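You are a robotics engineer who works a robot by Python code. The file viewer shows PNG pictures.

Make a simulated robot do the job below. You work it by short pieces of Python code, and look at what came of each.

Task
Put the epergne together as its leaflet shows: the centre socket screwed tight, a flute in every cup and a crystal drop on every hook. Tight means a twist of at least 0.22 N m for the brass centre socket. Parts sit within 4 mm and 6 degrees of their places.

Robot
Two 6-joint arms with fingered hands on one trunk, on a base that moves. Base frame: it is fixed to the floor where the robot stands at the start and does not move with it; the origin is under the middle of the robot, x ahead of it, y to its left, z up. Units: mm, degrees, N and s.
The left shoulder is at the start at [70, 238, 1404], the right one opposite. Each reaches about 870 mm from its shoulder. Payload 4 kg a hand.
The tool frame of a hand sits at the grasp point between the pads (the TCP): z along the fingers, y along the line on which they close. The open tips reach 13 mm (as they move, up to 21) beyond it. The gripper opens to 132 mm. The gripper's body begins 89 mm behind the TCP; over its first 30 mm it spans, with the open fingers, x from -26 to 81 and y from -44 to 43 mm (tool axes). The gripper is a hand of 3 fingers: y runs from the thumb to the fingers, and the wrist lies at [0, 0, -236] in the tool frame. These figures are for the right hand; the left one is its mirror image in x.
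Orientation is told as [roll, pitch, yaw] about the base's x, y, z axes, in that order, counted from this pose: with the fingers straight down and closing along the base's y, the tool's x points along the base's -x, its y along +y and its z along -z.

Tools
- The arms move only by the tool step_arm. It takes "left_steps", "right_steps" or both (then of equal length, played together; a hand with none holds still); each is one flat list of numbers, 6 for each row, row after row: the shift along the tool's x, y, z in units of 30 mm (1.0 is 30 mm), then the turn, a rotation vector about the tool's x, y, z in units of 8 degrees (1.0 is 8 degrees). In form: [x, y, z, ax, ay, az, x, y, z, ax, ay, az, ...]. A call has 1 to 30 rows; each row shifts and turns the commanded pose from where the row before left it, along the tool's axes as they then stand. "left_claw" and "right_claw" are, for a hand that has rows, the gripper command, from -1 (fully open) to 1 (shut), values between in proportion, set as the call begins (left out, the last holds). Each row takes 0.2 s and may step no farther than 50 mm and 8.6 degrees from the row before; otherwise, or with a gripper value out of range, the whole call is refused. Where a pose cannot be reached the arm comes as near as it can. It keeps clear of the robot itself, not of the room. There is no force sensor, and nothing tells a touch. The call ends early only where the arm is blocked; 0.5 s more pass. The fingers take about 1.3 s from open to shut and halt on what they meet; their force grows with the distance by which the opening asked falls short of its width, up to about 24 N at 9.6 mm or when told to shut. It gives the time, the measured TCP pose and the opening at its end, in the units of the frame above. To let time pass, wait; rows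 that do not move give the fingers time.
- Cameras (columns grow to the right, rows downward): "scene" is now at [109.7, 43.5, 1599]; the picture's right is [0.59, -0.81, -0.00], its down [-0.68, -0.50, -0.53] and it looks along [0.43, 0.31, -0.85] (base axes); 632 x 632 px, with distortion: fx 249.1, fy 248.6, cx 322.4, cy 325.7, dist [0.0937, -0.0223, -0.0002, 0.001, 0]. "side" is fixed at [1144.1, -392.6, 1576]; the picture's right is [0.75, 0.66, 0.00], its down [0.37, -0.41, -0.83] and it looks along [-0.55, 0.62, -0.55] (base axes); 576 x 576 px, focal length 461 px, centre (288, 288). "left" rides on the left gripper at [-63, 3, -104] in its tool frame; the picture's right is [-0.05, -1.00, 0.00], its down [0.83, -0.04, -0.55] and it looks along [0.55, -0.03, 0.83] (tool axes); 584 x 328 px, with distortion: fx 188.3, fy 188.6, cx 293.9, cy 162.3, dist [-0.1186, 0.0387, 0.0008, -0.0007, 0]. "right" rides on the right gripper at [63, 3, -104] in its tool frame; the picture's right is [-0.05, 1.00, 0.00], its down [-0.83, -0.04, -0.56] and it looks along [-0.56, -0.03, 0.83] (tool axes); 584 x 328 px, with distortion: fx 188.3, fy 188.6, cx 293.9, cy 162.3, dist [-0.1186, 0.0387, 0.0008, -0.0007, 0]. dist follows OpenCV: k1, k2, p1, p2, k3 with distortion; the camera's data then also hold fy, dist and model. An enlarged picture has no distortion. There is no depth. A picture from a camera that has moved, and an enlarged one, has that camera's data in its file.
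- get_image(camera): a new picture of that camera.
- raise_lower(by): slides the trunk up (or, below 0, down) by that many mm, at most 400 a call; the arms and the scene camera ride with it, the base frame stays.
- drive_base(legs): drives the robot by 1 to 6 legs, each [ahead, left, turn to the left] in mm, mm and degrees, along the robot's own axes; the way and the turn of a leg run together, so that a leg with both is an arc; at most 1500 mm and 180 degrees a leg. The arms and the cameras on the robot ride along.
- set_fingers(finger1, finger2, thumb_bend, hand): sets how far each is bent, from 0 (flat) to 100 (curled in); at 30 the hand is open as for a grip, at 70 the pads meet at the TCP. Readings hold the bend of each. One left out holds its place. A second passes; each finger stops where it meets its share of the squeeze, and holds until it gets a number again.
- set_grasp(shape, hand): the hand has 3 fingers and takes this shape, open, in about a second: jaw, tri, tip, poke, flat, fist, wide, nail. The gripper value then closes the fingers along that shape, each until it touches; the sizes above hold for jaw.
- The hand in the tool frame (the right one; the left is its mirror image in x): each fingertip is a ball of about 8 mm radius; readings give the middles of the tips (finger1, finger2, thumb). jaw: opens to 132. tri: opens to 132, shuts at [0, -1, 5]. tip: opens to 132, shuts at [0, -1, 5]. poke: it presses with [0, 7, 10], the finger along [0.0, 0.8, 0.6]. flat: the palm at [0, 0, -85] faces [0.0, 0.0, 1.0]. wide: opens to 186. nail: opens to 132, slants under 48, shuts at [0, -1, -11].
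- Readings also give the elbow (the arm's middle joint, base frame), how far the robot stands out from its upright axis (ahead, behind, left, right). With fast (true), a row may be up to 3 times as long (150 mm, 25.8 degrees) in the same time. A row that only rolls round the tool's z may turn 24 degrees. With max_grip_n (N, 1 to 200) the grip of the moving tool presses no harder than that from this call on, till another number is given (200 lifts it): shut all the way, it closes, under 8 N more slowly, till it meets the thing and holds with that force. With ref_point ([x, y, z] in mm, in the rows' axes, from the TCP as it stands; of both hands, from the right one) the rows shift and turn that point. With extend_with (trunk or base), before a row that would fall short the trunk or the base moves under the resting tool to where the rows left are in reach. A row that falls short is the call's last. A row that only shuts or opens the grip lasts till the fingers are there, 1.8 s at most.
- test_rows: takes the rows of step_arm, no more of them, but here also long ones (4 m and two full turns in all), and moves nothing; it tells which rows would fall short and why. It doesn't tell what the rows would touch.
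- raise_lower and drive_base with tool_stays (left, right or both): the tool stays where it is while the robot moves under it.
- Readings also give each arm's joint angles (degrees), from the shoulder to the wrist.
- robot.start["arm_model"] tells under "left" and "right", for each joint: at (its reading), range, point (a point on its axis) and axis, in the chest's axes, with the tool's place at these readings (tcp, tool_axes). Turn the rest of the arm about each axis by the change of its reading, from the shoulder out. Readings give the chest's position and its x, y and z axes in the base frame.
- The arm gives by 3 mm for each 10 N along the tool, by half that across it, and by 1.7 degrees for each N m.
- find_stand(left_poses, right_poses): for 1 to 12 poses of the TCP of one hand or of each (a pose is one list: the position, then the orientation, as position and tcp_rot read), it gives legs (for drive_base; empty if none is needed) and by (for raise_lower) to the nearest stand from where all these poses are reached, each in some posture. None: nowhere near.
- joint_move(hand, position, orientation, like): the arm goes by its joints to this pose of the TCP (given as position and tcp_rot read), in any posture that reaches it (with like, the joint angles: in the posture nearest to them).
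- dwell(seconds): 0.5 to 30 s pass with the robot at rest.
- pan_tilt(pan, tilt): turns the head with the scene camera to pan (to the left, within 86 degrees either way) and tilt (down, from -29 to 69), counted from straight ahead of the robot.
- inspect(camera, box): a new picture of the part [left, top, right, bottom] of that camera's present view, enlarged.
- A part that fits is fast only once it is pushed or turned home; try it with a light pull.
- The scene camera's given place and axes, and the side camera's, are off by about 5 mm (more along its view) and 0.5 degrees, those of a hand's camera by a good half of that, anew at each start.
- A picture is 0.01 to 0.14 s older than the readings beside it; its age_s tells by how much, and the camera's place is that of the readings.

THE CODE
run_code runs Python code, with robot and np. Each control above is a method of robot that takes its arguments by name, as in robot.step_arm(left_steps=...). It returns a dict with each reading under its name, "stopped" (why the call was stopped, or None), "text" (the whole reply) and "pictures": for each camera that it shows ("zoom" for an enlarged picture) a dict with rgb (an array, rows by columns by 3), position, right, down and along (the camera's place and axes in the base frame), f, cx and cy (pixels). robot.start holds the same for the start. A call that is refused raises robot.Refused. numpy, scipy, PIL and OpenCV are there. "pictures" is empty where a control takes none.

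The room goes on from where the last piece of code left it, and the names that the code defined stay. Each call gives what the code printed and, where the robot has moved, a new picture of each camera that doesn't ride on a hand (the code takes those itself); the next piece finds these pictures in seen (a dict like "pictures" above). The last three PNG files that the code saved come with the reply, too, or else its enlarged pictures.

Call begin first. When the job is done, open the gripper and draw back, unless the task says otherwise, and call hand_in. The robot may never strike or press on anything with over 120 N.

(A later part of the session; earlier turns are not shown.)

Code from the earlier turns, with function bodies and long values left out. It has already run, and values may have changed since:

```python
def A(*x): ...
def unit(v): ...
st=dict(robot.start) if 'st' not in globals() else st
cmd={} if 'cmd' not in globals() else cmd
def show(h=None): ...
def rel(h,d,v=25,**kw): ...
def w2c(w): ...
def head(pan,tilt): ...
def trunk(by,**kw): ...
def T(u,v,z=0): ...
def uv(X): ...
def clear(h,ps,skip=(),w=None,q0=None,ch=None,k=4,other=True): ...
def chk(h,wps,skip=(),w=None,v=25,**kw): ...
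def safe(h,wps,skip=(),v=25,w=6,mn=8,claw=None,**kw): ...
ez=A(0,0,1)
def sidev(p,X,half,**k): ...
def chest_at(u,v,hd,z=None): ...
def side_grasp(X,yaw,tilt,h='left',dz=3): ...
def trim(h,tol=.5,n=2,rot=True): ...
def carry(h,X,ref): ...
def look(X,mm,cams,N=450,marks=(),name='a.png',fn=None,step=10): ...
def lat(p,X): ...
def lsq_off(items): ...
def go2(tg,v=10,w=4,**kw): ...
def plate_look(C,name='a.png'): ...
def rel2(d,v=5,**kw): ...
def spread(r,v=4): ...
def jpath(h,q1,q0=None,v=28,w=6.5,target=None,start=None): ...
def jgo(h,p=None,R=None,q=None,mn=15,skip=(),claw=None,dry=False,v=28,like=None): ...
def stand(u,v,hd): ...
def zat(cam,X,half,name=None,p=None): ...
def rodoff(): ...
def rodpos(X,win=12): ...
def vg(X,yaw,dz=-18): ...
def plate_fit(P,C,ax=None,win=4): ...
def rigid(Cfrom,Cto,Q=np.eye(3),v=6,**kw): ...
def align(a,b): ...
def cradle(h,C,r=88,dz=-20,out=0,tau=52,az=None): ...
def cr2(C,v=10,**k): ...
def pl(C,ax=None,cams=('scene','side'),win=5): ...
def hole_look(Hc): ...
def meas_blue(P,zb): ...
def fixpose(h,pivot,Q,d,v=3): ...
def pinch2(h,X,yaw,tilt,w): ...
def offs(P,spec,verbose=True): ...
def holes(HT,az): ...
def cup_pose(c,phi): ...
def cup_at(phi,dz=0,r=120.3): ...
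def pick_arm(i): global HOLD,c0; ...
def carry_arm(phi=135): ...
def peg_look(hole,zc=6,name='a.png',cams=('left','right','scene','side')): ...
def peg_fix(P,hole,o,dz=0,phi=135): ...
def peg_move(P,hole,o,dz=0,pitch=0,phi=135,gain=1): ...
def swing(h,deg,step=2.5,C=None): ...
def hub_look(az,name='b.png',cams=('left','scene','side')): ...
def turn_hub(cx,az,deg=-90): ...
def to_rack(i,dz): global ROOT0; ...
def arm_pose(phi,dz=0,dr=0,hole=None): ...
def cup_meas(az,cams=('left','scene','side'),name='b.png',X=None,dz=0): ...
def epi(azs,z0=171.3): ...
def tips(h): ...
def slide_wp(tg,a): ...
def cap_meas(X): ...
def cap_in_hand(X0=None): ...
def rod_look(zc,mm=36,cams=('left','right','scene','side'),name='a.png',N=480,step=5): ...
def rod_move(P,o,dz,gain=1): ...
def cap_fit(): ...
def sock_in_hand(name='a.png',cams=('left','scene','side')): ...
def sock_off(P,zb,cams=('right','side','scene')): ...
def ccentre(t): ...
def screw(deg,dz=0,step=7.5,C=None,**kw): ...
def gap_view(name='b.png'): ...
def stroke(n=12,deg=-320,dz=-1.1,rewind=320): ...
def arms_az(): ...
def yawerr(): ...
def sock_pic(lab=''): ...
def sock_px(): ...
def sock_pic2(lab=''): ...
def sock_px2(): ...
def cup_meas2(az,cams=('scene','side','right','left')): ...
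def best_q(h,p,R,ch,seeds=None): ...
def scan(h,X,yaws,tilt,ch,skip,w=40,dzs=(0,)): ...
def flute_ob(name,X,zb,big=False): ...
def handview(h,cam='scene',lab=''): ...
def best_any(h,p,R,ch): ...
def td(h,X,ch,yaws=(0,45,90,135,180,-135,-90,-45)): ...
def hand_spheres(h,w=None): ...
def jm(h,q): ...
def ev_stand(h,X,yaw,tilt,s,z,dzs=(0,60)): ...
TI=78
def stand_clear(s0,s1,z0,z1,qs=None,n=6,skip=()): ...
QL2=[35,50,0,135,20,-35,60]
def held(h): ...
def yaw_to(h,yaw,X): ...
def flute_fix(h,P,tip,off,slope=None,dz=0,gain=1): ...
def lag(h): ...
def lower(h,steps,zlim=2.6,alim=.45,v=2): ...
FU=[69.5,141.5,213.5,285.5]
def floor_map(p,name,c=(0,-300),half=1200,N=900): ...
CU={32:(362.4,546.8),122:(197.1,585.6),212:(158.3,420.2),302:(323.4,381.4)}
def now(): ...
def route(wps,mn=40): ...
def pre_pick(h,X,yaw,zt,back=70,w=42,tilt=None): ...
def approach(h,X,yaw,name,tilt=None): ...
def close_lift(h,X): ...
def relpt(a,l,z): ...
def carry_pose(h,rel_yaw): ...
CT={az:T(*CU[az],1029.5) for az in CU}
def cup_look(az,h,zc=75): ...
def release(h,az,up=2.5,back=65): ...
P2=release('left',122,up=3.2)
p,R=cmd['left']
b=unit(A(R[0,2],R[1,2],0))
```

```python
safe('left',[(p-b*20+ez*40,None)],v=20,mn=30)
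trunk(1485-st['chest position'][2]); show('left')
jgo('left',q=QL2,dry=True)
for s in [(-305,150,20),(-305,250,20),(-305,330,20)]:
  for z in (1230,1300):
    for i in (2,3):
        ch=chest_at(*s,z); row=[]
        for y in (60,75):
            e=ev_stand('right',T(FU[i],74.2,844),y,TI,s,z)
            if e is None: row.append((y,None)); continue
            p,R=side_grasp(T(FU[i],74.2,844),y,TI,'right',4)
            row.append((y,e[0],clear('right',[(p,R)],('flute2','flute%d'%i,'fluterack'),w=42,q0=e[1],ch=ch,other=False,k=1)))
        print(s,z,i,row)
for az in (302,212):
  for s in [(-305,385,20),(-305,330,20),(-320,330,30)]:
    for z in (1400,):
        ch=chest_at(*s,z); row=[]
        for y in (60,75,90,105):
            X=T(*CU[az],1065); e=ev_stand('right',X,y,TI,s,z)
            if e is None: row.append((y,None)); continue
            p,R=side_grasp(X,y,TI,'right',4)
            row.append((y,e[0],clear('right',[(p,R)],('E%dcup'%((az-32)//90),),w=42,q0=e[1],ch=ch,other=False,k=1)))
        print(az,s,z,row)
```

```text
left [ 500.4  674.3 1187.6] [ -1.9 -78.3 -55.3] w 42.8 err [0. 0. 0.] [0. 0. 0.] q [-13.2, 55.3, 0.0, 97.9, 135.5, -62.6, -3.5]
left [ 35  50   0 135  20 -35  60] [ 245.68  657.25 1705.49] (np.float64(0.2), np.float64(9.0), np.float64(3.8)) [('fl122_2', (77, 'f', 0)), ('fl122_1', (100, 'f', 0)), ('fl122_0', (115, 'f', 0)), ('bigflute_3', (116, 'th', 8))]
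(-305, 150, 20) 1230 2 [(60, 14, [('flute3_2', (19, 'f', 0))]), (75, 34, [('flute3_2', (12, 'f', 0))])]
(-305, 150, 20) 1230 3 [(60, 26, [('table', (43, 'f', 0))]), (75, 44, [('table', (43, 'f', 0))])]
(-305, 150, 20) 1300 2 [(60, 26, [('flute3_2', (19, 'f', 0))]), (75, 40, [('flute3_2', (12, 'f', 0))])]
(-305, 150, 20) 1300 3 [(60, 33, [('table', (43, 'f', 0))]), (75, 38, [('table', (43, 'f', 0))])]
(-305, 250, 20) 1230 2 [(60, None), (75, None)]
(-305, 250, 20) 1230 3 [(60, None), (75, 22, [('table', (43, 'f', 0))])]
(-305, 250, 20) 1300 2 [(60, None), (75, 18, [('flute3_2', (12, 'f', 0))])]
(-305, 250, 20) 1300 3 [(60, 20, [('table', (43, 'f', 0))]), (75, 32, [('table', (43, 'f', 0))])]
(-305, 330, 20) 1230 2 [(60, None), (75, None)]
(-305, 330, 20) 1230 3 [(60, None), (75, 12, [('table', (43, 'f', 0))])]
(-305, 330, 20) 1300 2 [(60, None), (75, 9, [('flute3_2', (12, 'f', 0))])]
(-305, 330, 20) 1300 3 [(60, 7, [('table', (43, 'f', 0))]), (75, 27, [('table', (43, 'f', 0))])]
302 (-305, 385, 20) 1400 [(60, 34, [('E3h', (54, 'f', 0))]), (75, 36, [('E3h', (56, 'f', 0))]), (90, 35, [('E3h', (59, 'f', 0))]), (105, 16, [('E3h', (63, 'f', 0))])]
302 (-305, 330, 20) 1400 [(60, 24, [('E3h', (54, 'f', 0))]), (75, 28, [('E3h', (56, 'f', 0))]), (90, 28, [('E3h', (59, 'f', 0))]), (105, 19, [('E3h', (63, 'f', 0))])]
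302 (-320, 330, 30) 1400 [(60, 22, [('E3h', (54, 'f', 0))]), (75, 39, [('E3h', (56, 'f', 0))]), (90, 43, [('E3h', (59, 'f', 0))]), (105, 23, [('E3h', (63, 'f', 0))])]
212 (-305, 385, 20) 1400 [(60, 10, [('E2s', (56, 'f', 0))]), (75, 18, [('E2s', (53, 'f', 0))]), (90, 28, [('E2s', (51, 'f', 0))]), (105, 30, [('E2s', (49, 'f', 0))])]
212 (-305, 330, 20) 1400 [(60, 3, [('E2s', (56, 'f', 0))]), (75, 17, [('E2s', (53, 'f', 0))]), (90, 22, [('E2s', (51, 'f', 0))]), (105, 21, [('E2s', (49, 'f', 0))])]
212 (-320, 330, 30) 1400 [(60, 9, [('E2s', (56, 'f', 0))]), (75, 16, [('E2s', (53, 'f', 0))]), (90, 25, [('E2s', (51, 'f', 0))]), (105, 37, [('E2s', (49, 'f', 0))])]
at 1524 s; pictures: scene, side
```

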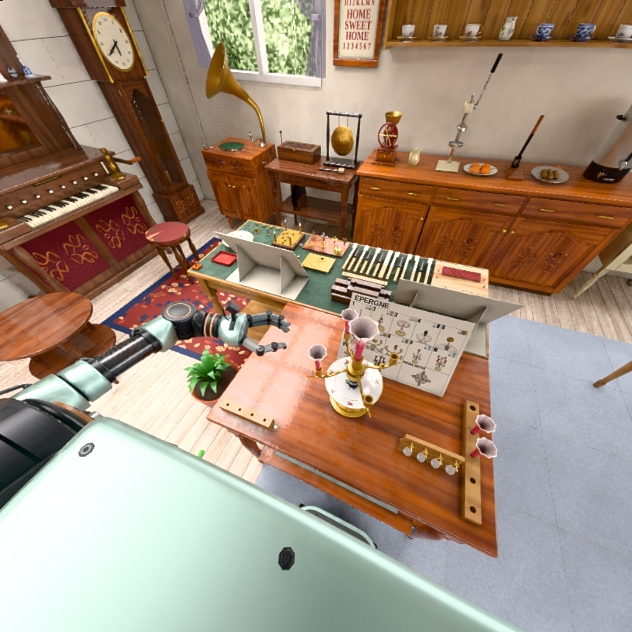

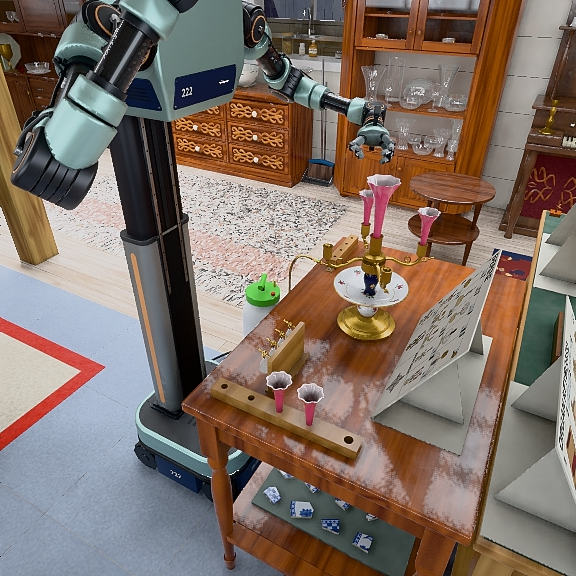

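```python
jgo('left',q=QL2,mn=40)
route([(-308,150,20)])
X2=T(FU[2],74.6,844)
q2,k=pre_pick('right',X2,62,1290,back=75)
```

```text
None [151.7, 73.6, 32.3]
stand [-308.8  159.    19.5]
q [-20.  31.   0.  91. 124. -41. -15.] [-31.  41.   0.  92. 146. -42. -31.] 0.0009579801150731827
{'left': ('bigflute_3', (283, 'th', 0)), 'right': ('fluterack', (38, 'th', 0))}
right [-31.  41.   0.  92. 146. -42. -31.] [ 177.7     2.84 1038.42] (np.float64(0.1), np.float64(9.0), np.float64(3.9)) [('flute2_2', (132, 'f', 36)), ('flute3_2', (147, 'f', 36)), ('flute2_1', (156, 'f', 36)), ('flute3_1', (171, 'f', 36))]
at 1535 s; pictures: scene, side
```

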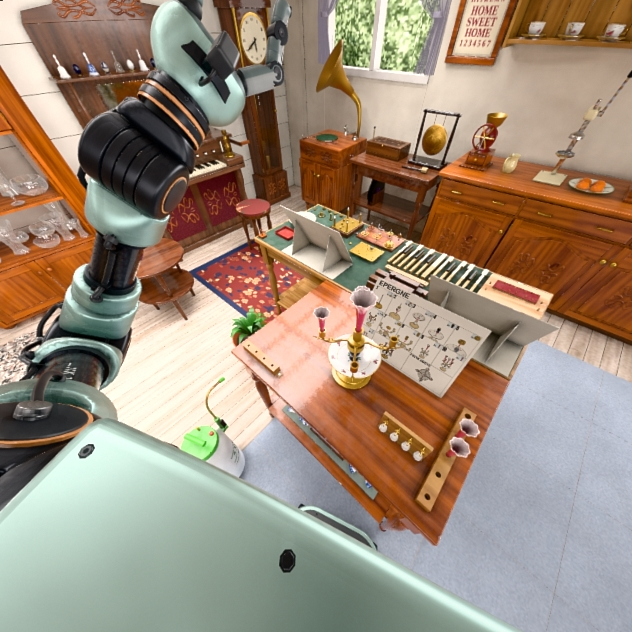

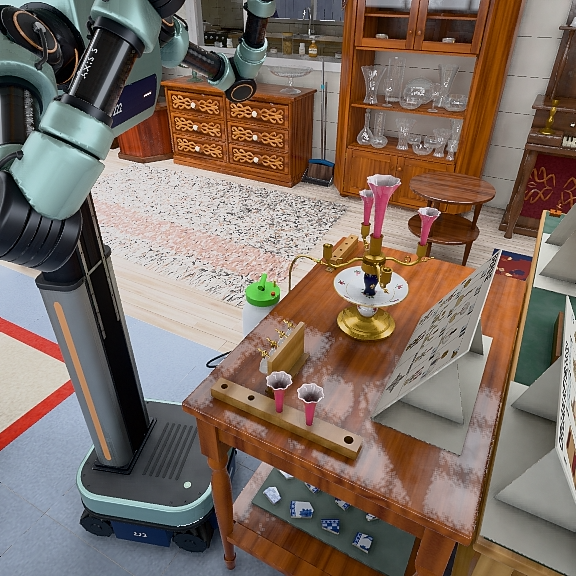

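```python
jgo('right',q=q2,claw=w2c(42),mn=40)
trunk(1296-st['chest position'][2]); head(-25,52)
show('right'); print(uv(held('right')))
P=look(X2,65,('right','scene','side'),N=600,name='b.png',fn=sidev)
```

```text
right [660.1  30.4 849.5] [  -0.5   77.9 -105.6] w 42.4 err [-0.3  0.3 -0.1] [ 0.01  0.02 -0.  ] q [-30.7, 41.5, 0.0, 91.7, 146.4, -42.0, -30.8]
[179.27   7.65 848.66]
at 1548 s; pictures: scene, side, b.png
```

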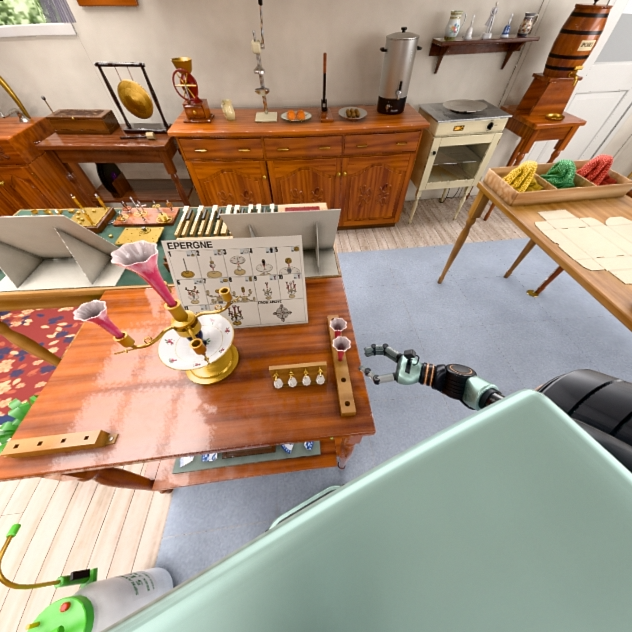

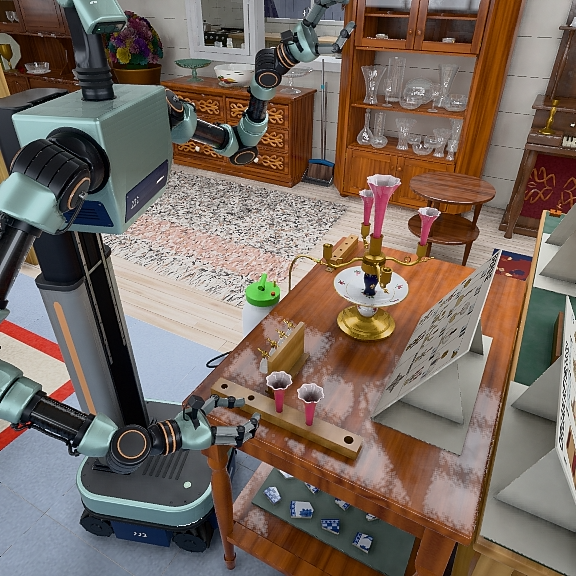

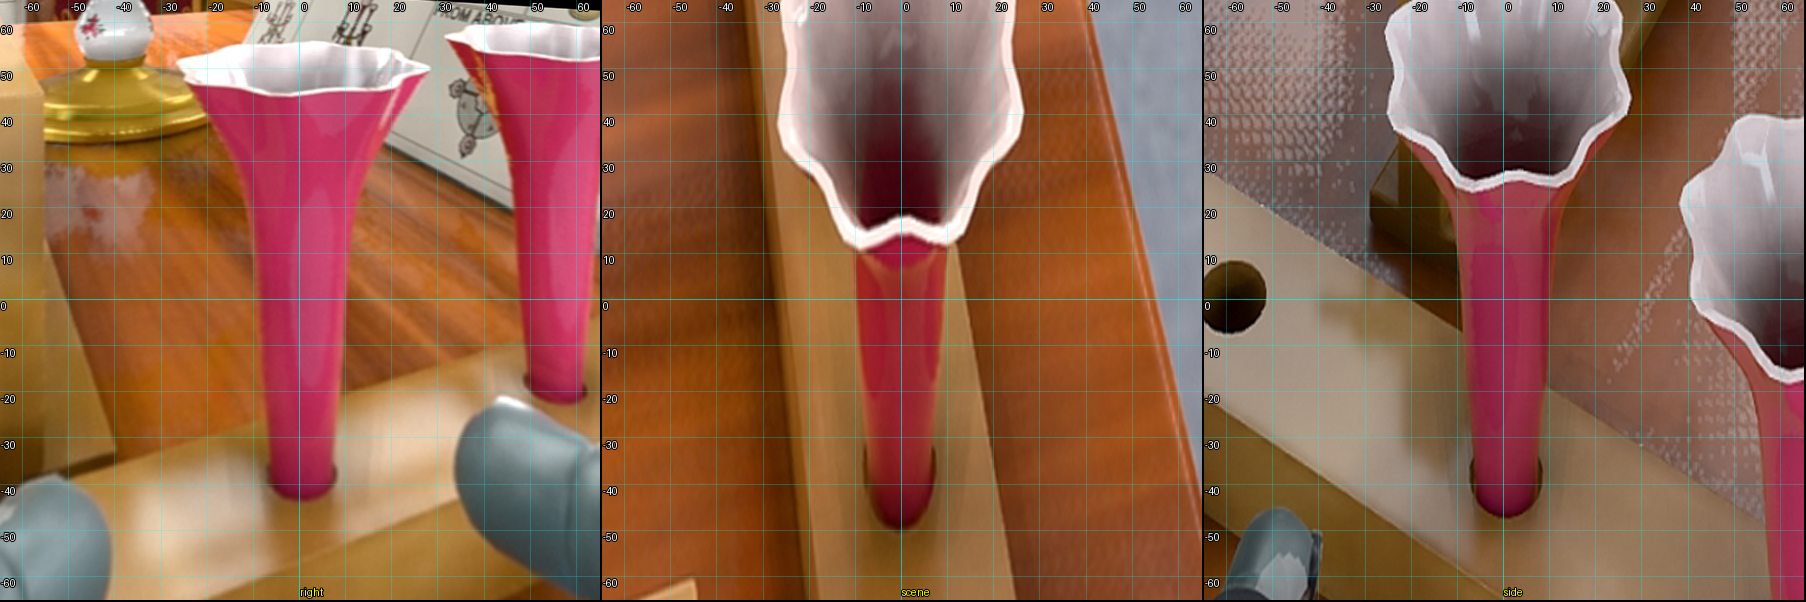

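```python
d,r_=lsq_off([(lat(P['right'],X2),.8),(lat(P['scene'],X2),-.2),(lat(P['side'],X2),.6)]); X2=X2+d; print(uv(X2),r_)
P=approach('right',X2,62,'flute2')
```

```text
[214.3   74.56 844.  ] [-0.05  0.06  0.07]
[('flute2_1', (5, 'f', 0)), ('flute2_0', (9, 'f', 0)), ('flute2_2', (12, 'f', 0)), ('fluterack', (18, 'f', 0)), ('flute3_2', (18, 'f', 0))]
right [677.8 102.9 844.7] [  -1.8   78.2 -106.9] w 40.0 err [-0.67 -0.77 -0.13] [0.29 0.3  0.06] q [-19.8, 29.9, 0.0, 90.2, 124.4, -41.5, -16.2]
[array([238.8,  65. , 854.9]), array([236.5,  60.9, 830.9]), array([187.1,  88.1, 844.7])]
at 1552 s; pictures: scene, side, b.png
```

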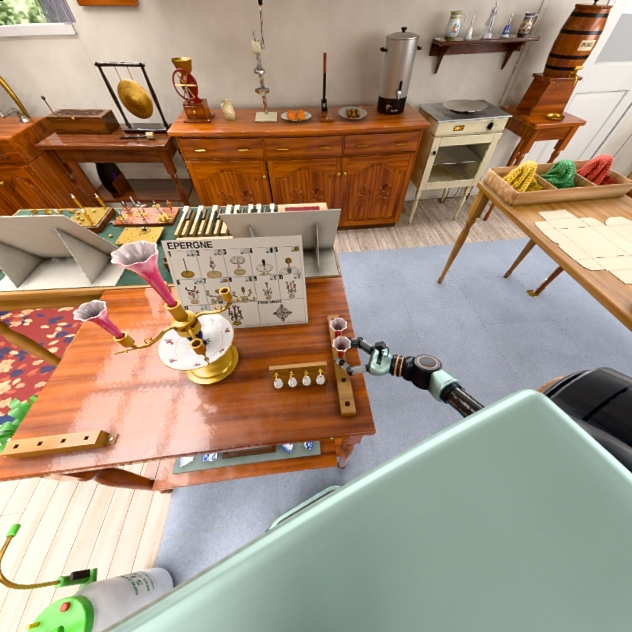

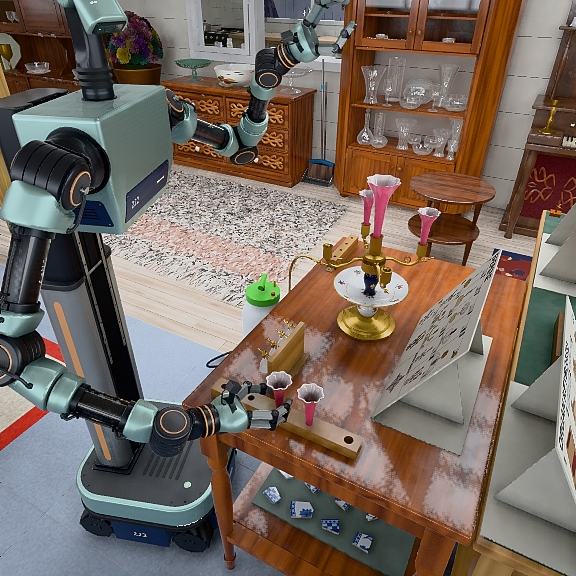

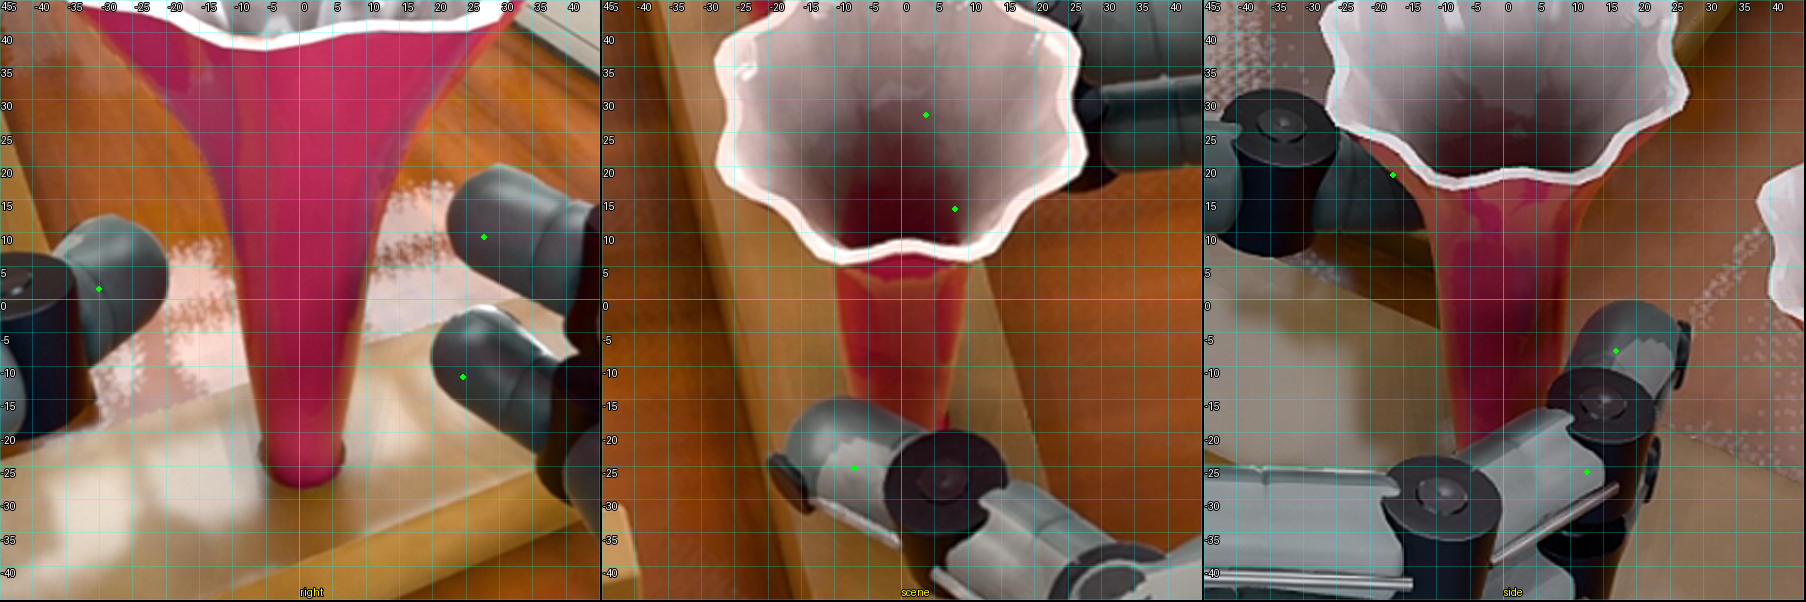

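```python
P=close_lift('right',X2)
```

```text
17.1 [[11.7, 16.7, 5.5], [-13.0, 14.3, 5.5], [0.0, -18.1, 3.4]]
15.7 [[11.6, 15.1, 4.9], [-12.0, 13.6, 5.0], [0.3, -17.3, 4.3]]
right [678.3 103.3 844.9] [  -1.6   78.2 -106.9] w 15.7 err [-0.17 -0.37  0.07] [ 0.28  0.26 -0.13] q [-19.7, 29.9, 0.0, 90.2, 124.3, -41.5, -16.1]
right [679.2 102.8 854.7] [  -2.    78.3 -106.8] w 16.0 err [ 0.73 -0.87 -0.13] [0.4  0.31 0.36] q [-20.5, 31.2, 0.0, 92.2, 124.6, -40.4, -14.7]
at 1557 s; pictures: scene, side, b.png
```

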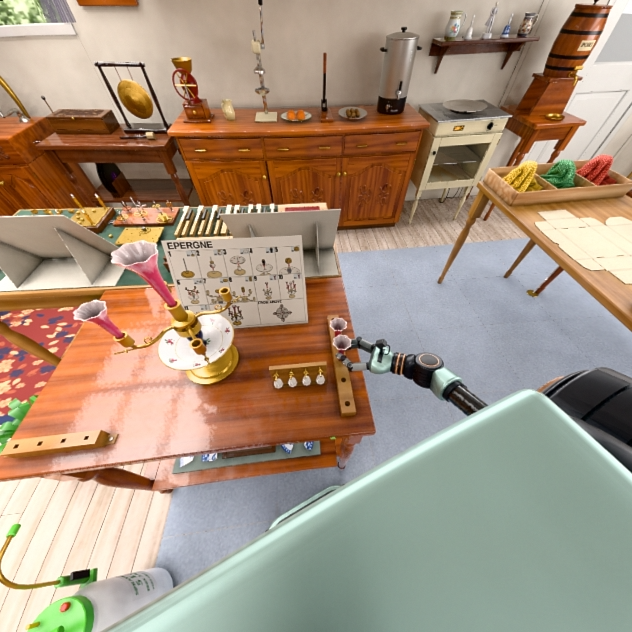

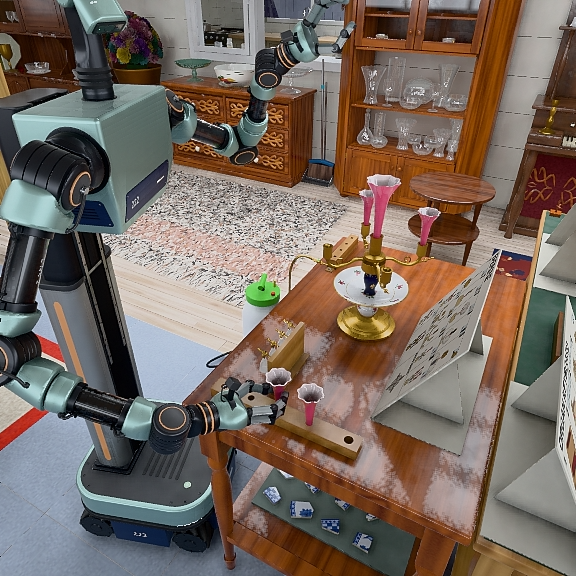

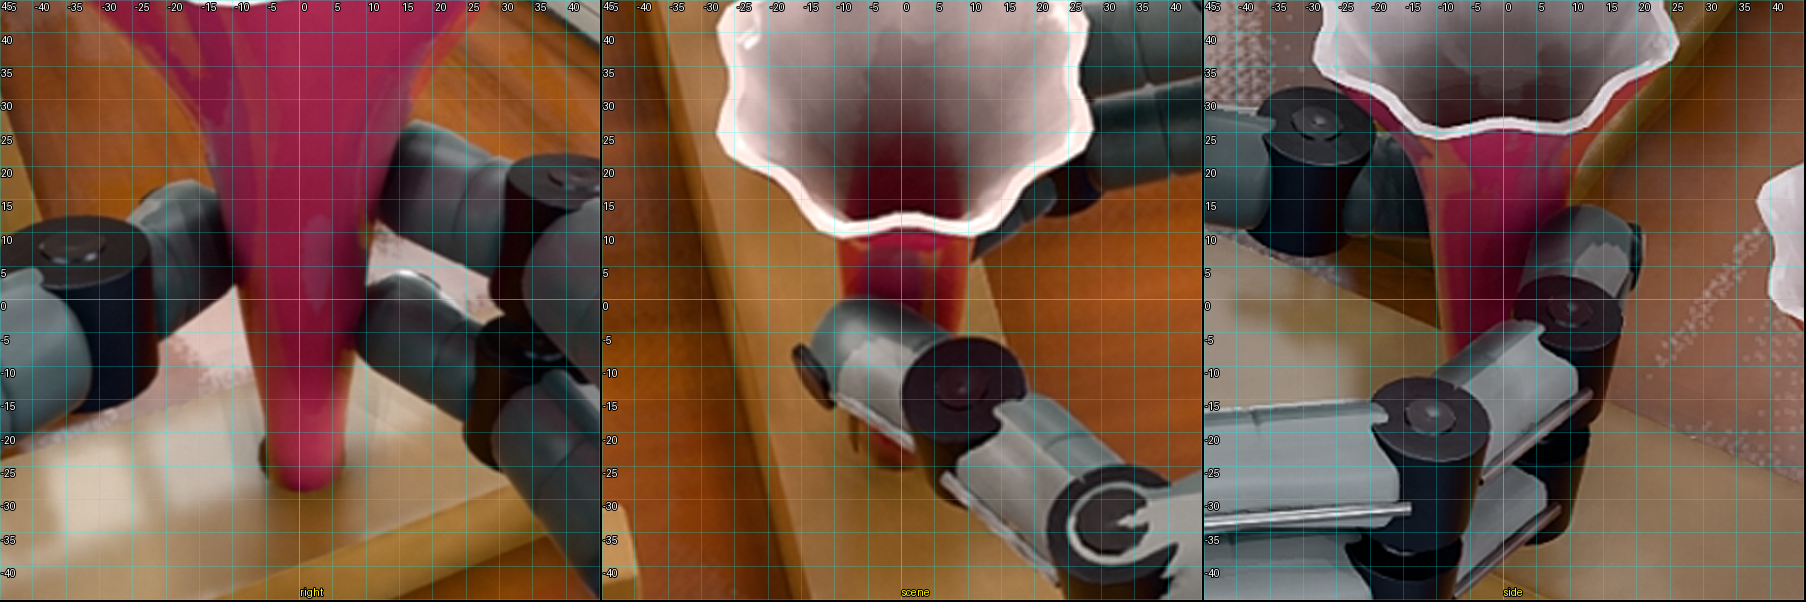

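```python
flute_ob('flute2',None,0)
rel('right',ez*20,v=4); safe('right',[(cmd['right'][0]+ez*80,None)],v=15)
trunk(1400-st['chest position'][2])
s=now(); tg=yaw_to('right',80,T(323+s[0]+305,330-(360-s[1]),1160)); chk('right',[tg]); safe('right',[tg],v=20)
head(-18,48)
route([(-305,360,20)]); print(uv(held('right')))
tg=yaw_to('right',80,CT[302]+ez*120); tg2=yaw_to('right',80,CT[302]+ez*75); chk('right',[tg,tg2]); safe('right',[tg,tg2],v=15); trim('right'); show('right'); print(uv(held('right')))
P2=cup_look(302,'right')
```

```text
right q [ 13.  37.   0.  92. 106. -64.  22.] err 0.0 margin 33.2 jump 6.6 [('flute3_2', (149, 'f', 0)), ('flute3_1', (172, 'f', 0)), ('drops', (178, 'th', 0)), ('droprack', (179, 'th', 0))]
None [107.1, 265.9, 32.2]
stand [-309.6  356.4   19.4]
[ 323.13  332.69 1160.38]
right q [ 14.  25.   0.  86.  97. -65.  18.] err 0.2 margin 34.6 jump 5.2 [('E3cup', (54, 'f', 5)), ('bigflute_3', (62, 'th', 2)), ('bigflute_2', (77, 'th', 2)), ('bigflute_1', (85, 'th', 2))]
right [ 721.3  427.7 1105.1] [ -2.6  78.2 -89.7] w 16.1 err [ 2.24  1.04 -0.22] [-0.    0.08  0.14] q [14.4, 25.1, 0.0, 85.3, 96.8, -65.8, 17.3]
[ 325.81  381.92 1104.28]
at 1571 s; pictures: scene, side, a.png, b.png
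```

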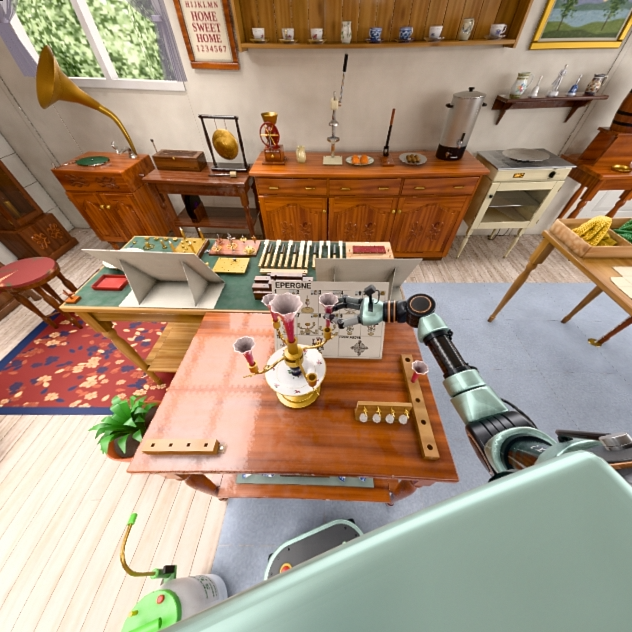

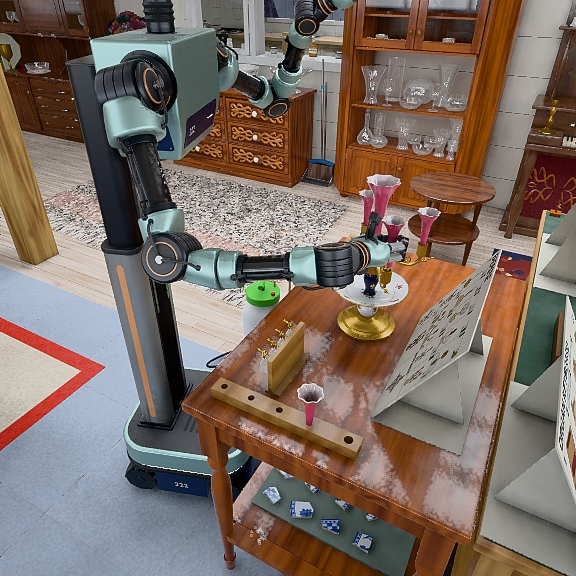

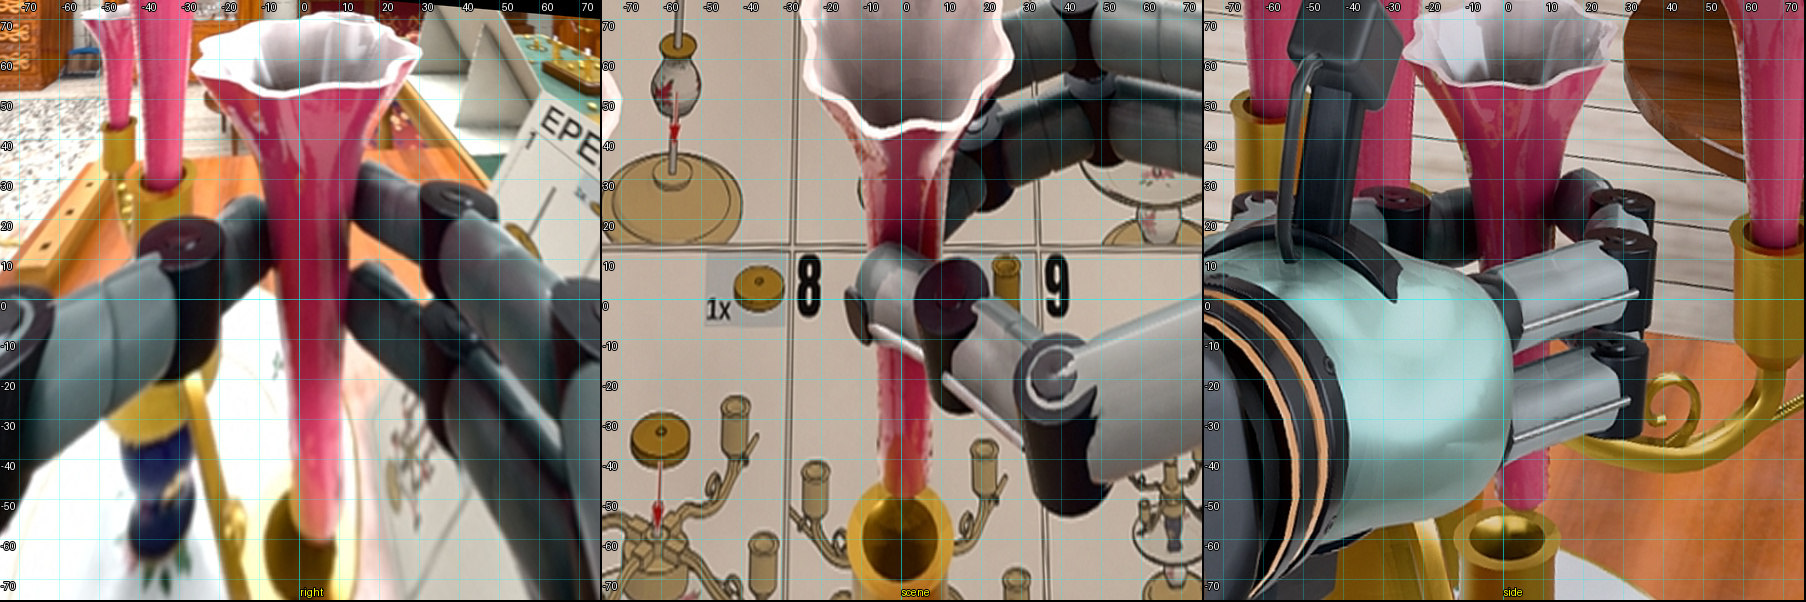

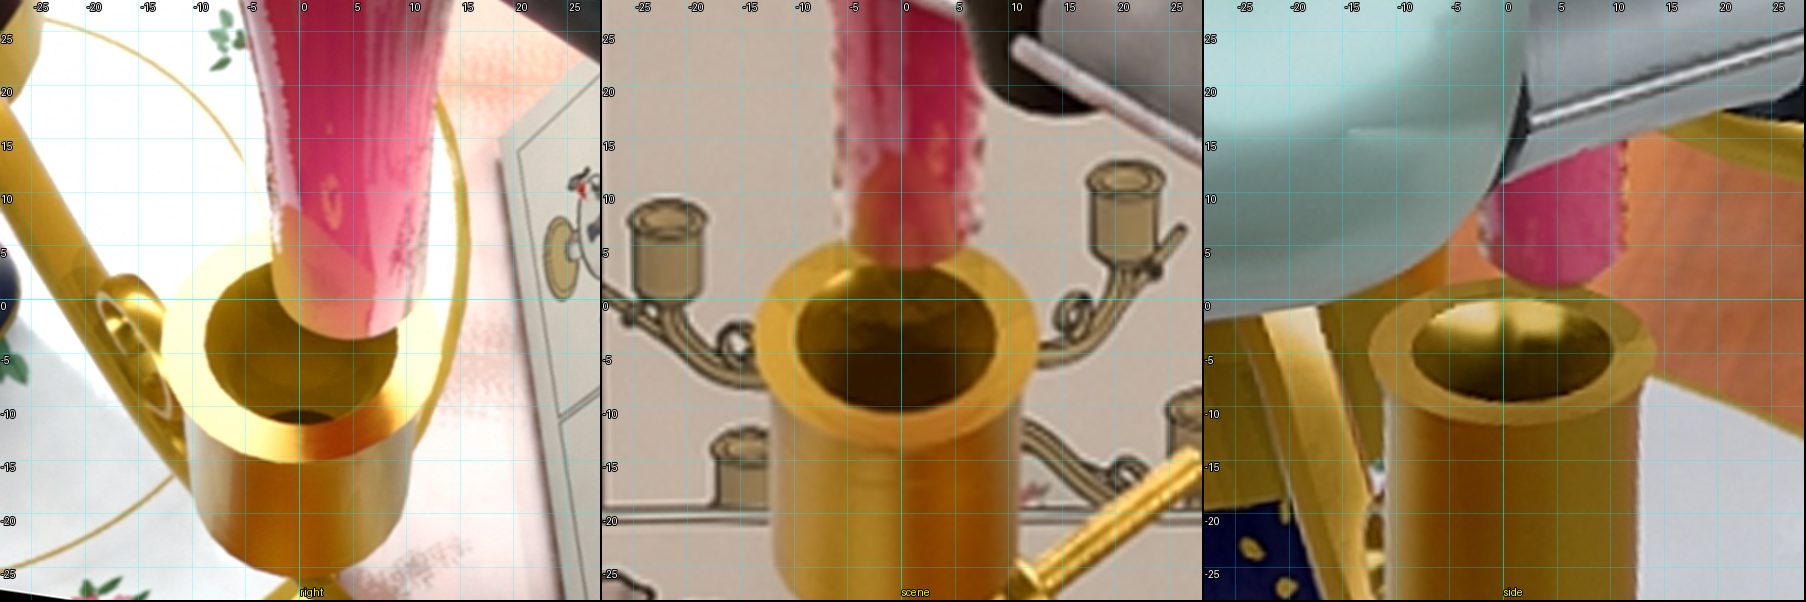

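```python
flute_fix('right',P2,CT[302]+ez*12,dict(right=4.4,scene=1.1,side=3.8),dict(right=-1.3,scene=.55,side=-1.4),dz=-8)
show('right'); print(uv(held('right')))
P2=cup_look(302,'right')
```

```text
lean -1.3196104255664245 -0.5491571224759625 [ 0.01 -0.   -0.02]
off 4.2790865157739315 -1.1078796165253824 [-0.06  0.02  0.07]
right [ 718.5  428.2 1097.6] [ -6.9  77.3 -94.1] w 16.1 err [2.56 0.49 0.25] [-0.04 -0.14 -0.06] q [14.2, 24.6, 0.0, 84.9, 95.8, -66.1, 17.9]
[ 323.19  383.02 1096.73]
at 1572 s; pictures: scene, side, a.png, b.png
```

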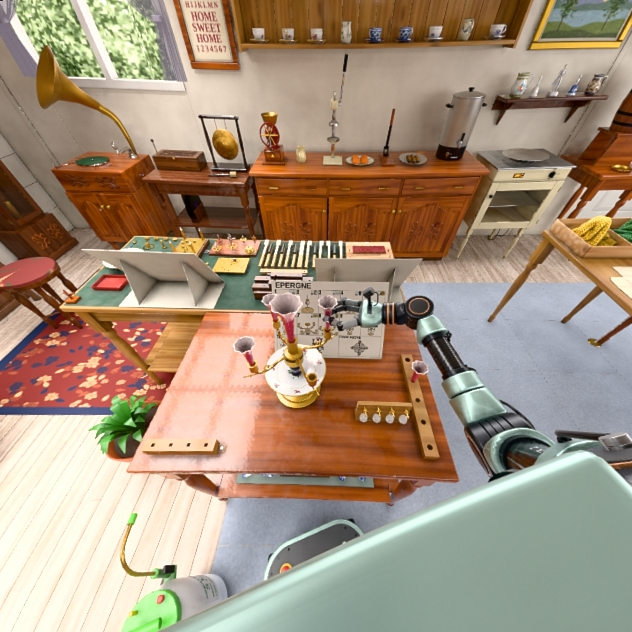

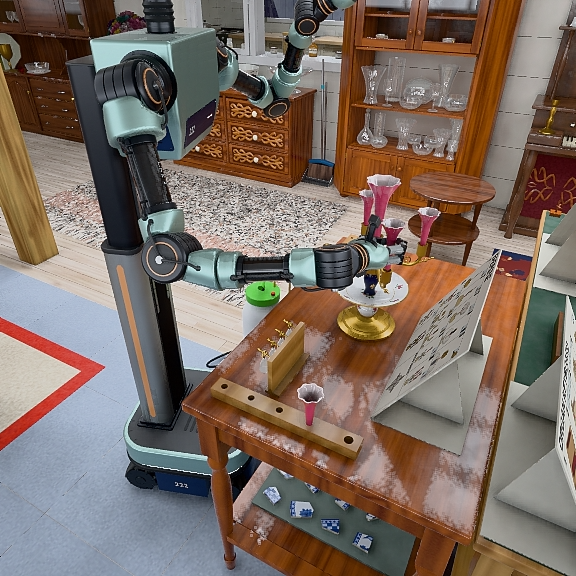

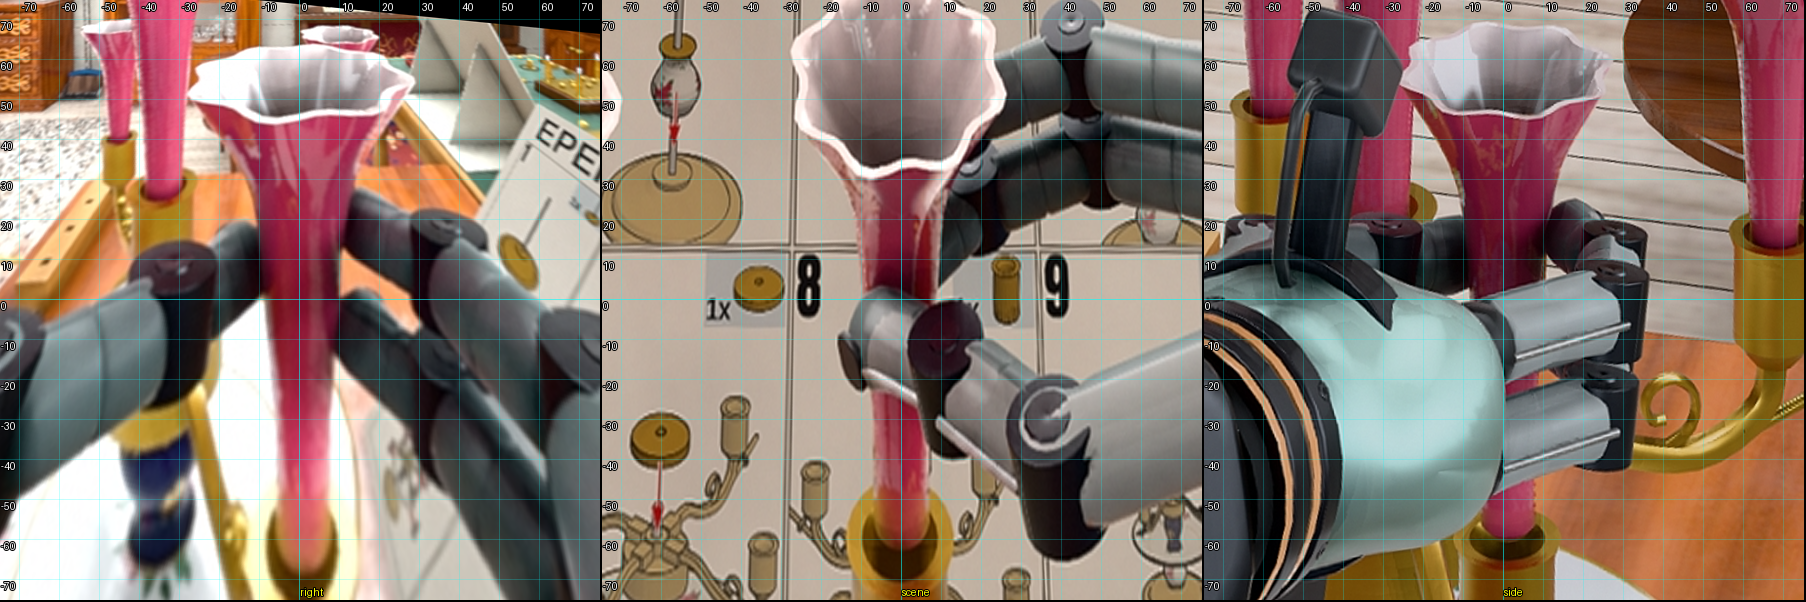

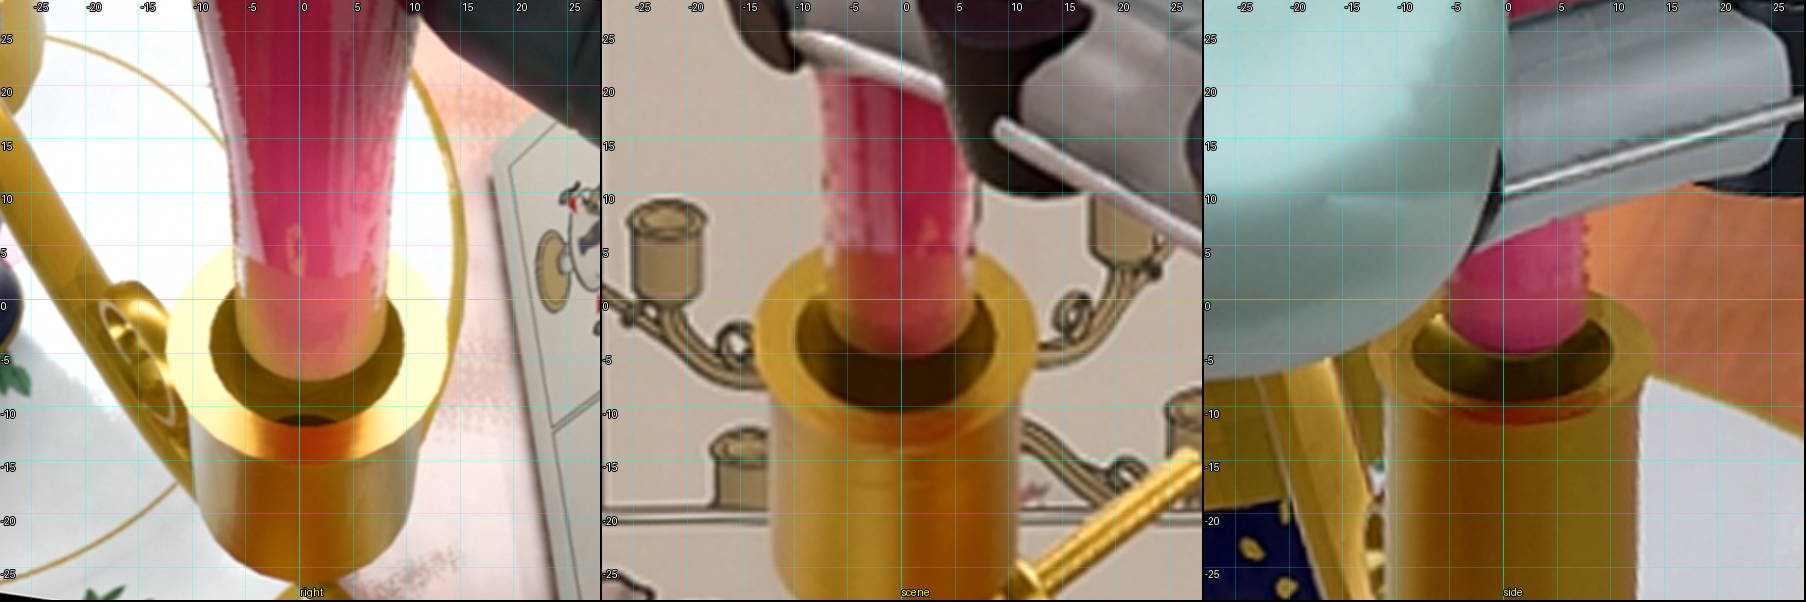

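```python
flute_fix('right',P2,CT[302]+ez*4,dict(right=.4,scene=.3,side=.3),dz=-6)
print(lower('right',[7,6,4,2,2,2,1.5,1.5,1.5,1.5,1.5],zlim=2.6)); print(st['right_fingertips'])
P2=cup_look(302,'right')
```

```text
off 0.38356126261686824 -0.29797090849884905 [ 0. -0. -0.]
1082.6 1084.4 [ 2.6 -0.  -0.9] [0. 0. 0.]
1075.6 1078.4 [ 3.3  0.2 -1.9] [ 0.    0.04 -0.  ]
1071.9 1074.4 [ 2.5  1.8 -1.6] [ 0.    0.02 -0.1 ]
1071.7 1072.4 [2.1 0.2 0.2] [-0.   0.  -0.1]
1069.3 1070.4 [ 1.9 -0.1 -0.2] [ 0.    0.02 -0.  ]
1067.6 1068.4 [ 2.9 -0.   0.1] [-0.   0.  -0.1]
1066.3 1066.9 [3.5 0.9 0.3] [ 0.1  -0.01  0.2 ]
1065.8 1065.4 [ 2.7 -0.8  1.3] [ 0.1  -0.03  0.1 ]
1063.9 1063.9 [2.5 0.6 0.9] [ 0.2  -0.08  0.11]
1063.6 1062.4 [2.5 0.4 2.1] [ 0.29 -0.11  0.11]
1064.3 1060.9 [ 2.2 -0.2  4.2] [ 0.39 -0.13  0.11]
True
[[11.6, 15.1, 4.9], [-11.8, 15.1, 4.9], [-0.4, -16.0, 4.0]]
at 1585 s; pictures: scene, side, a.png, b.png
```

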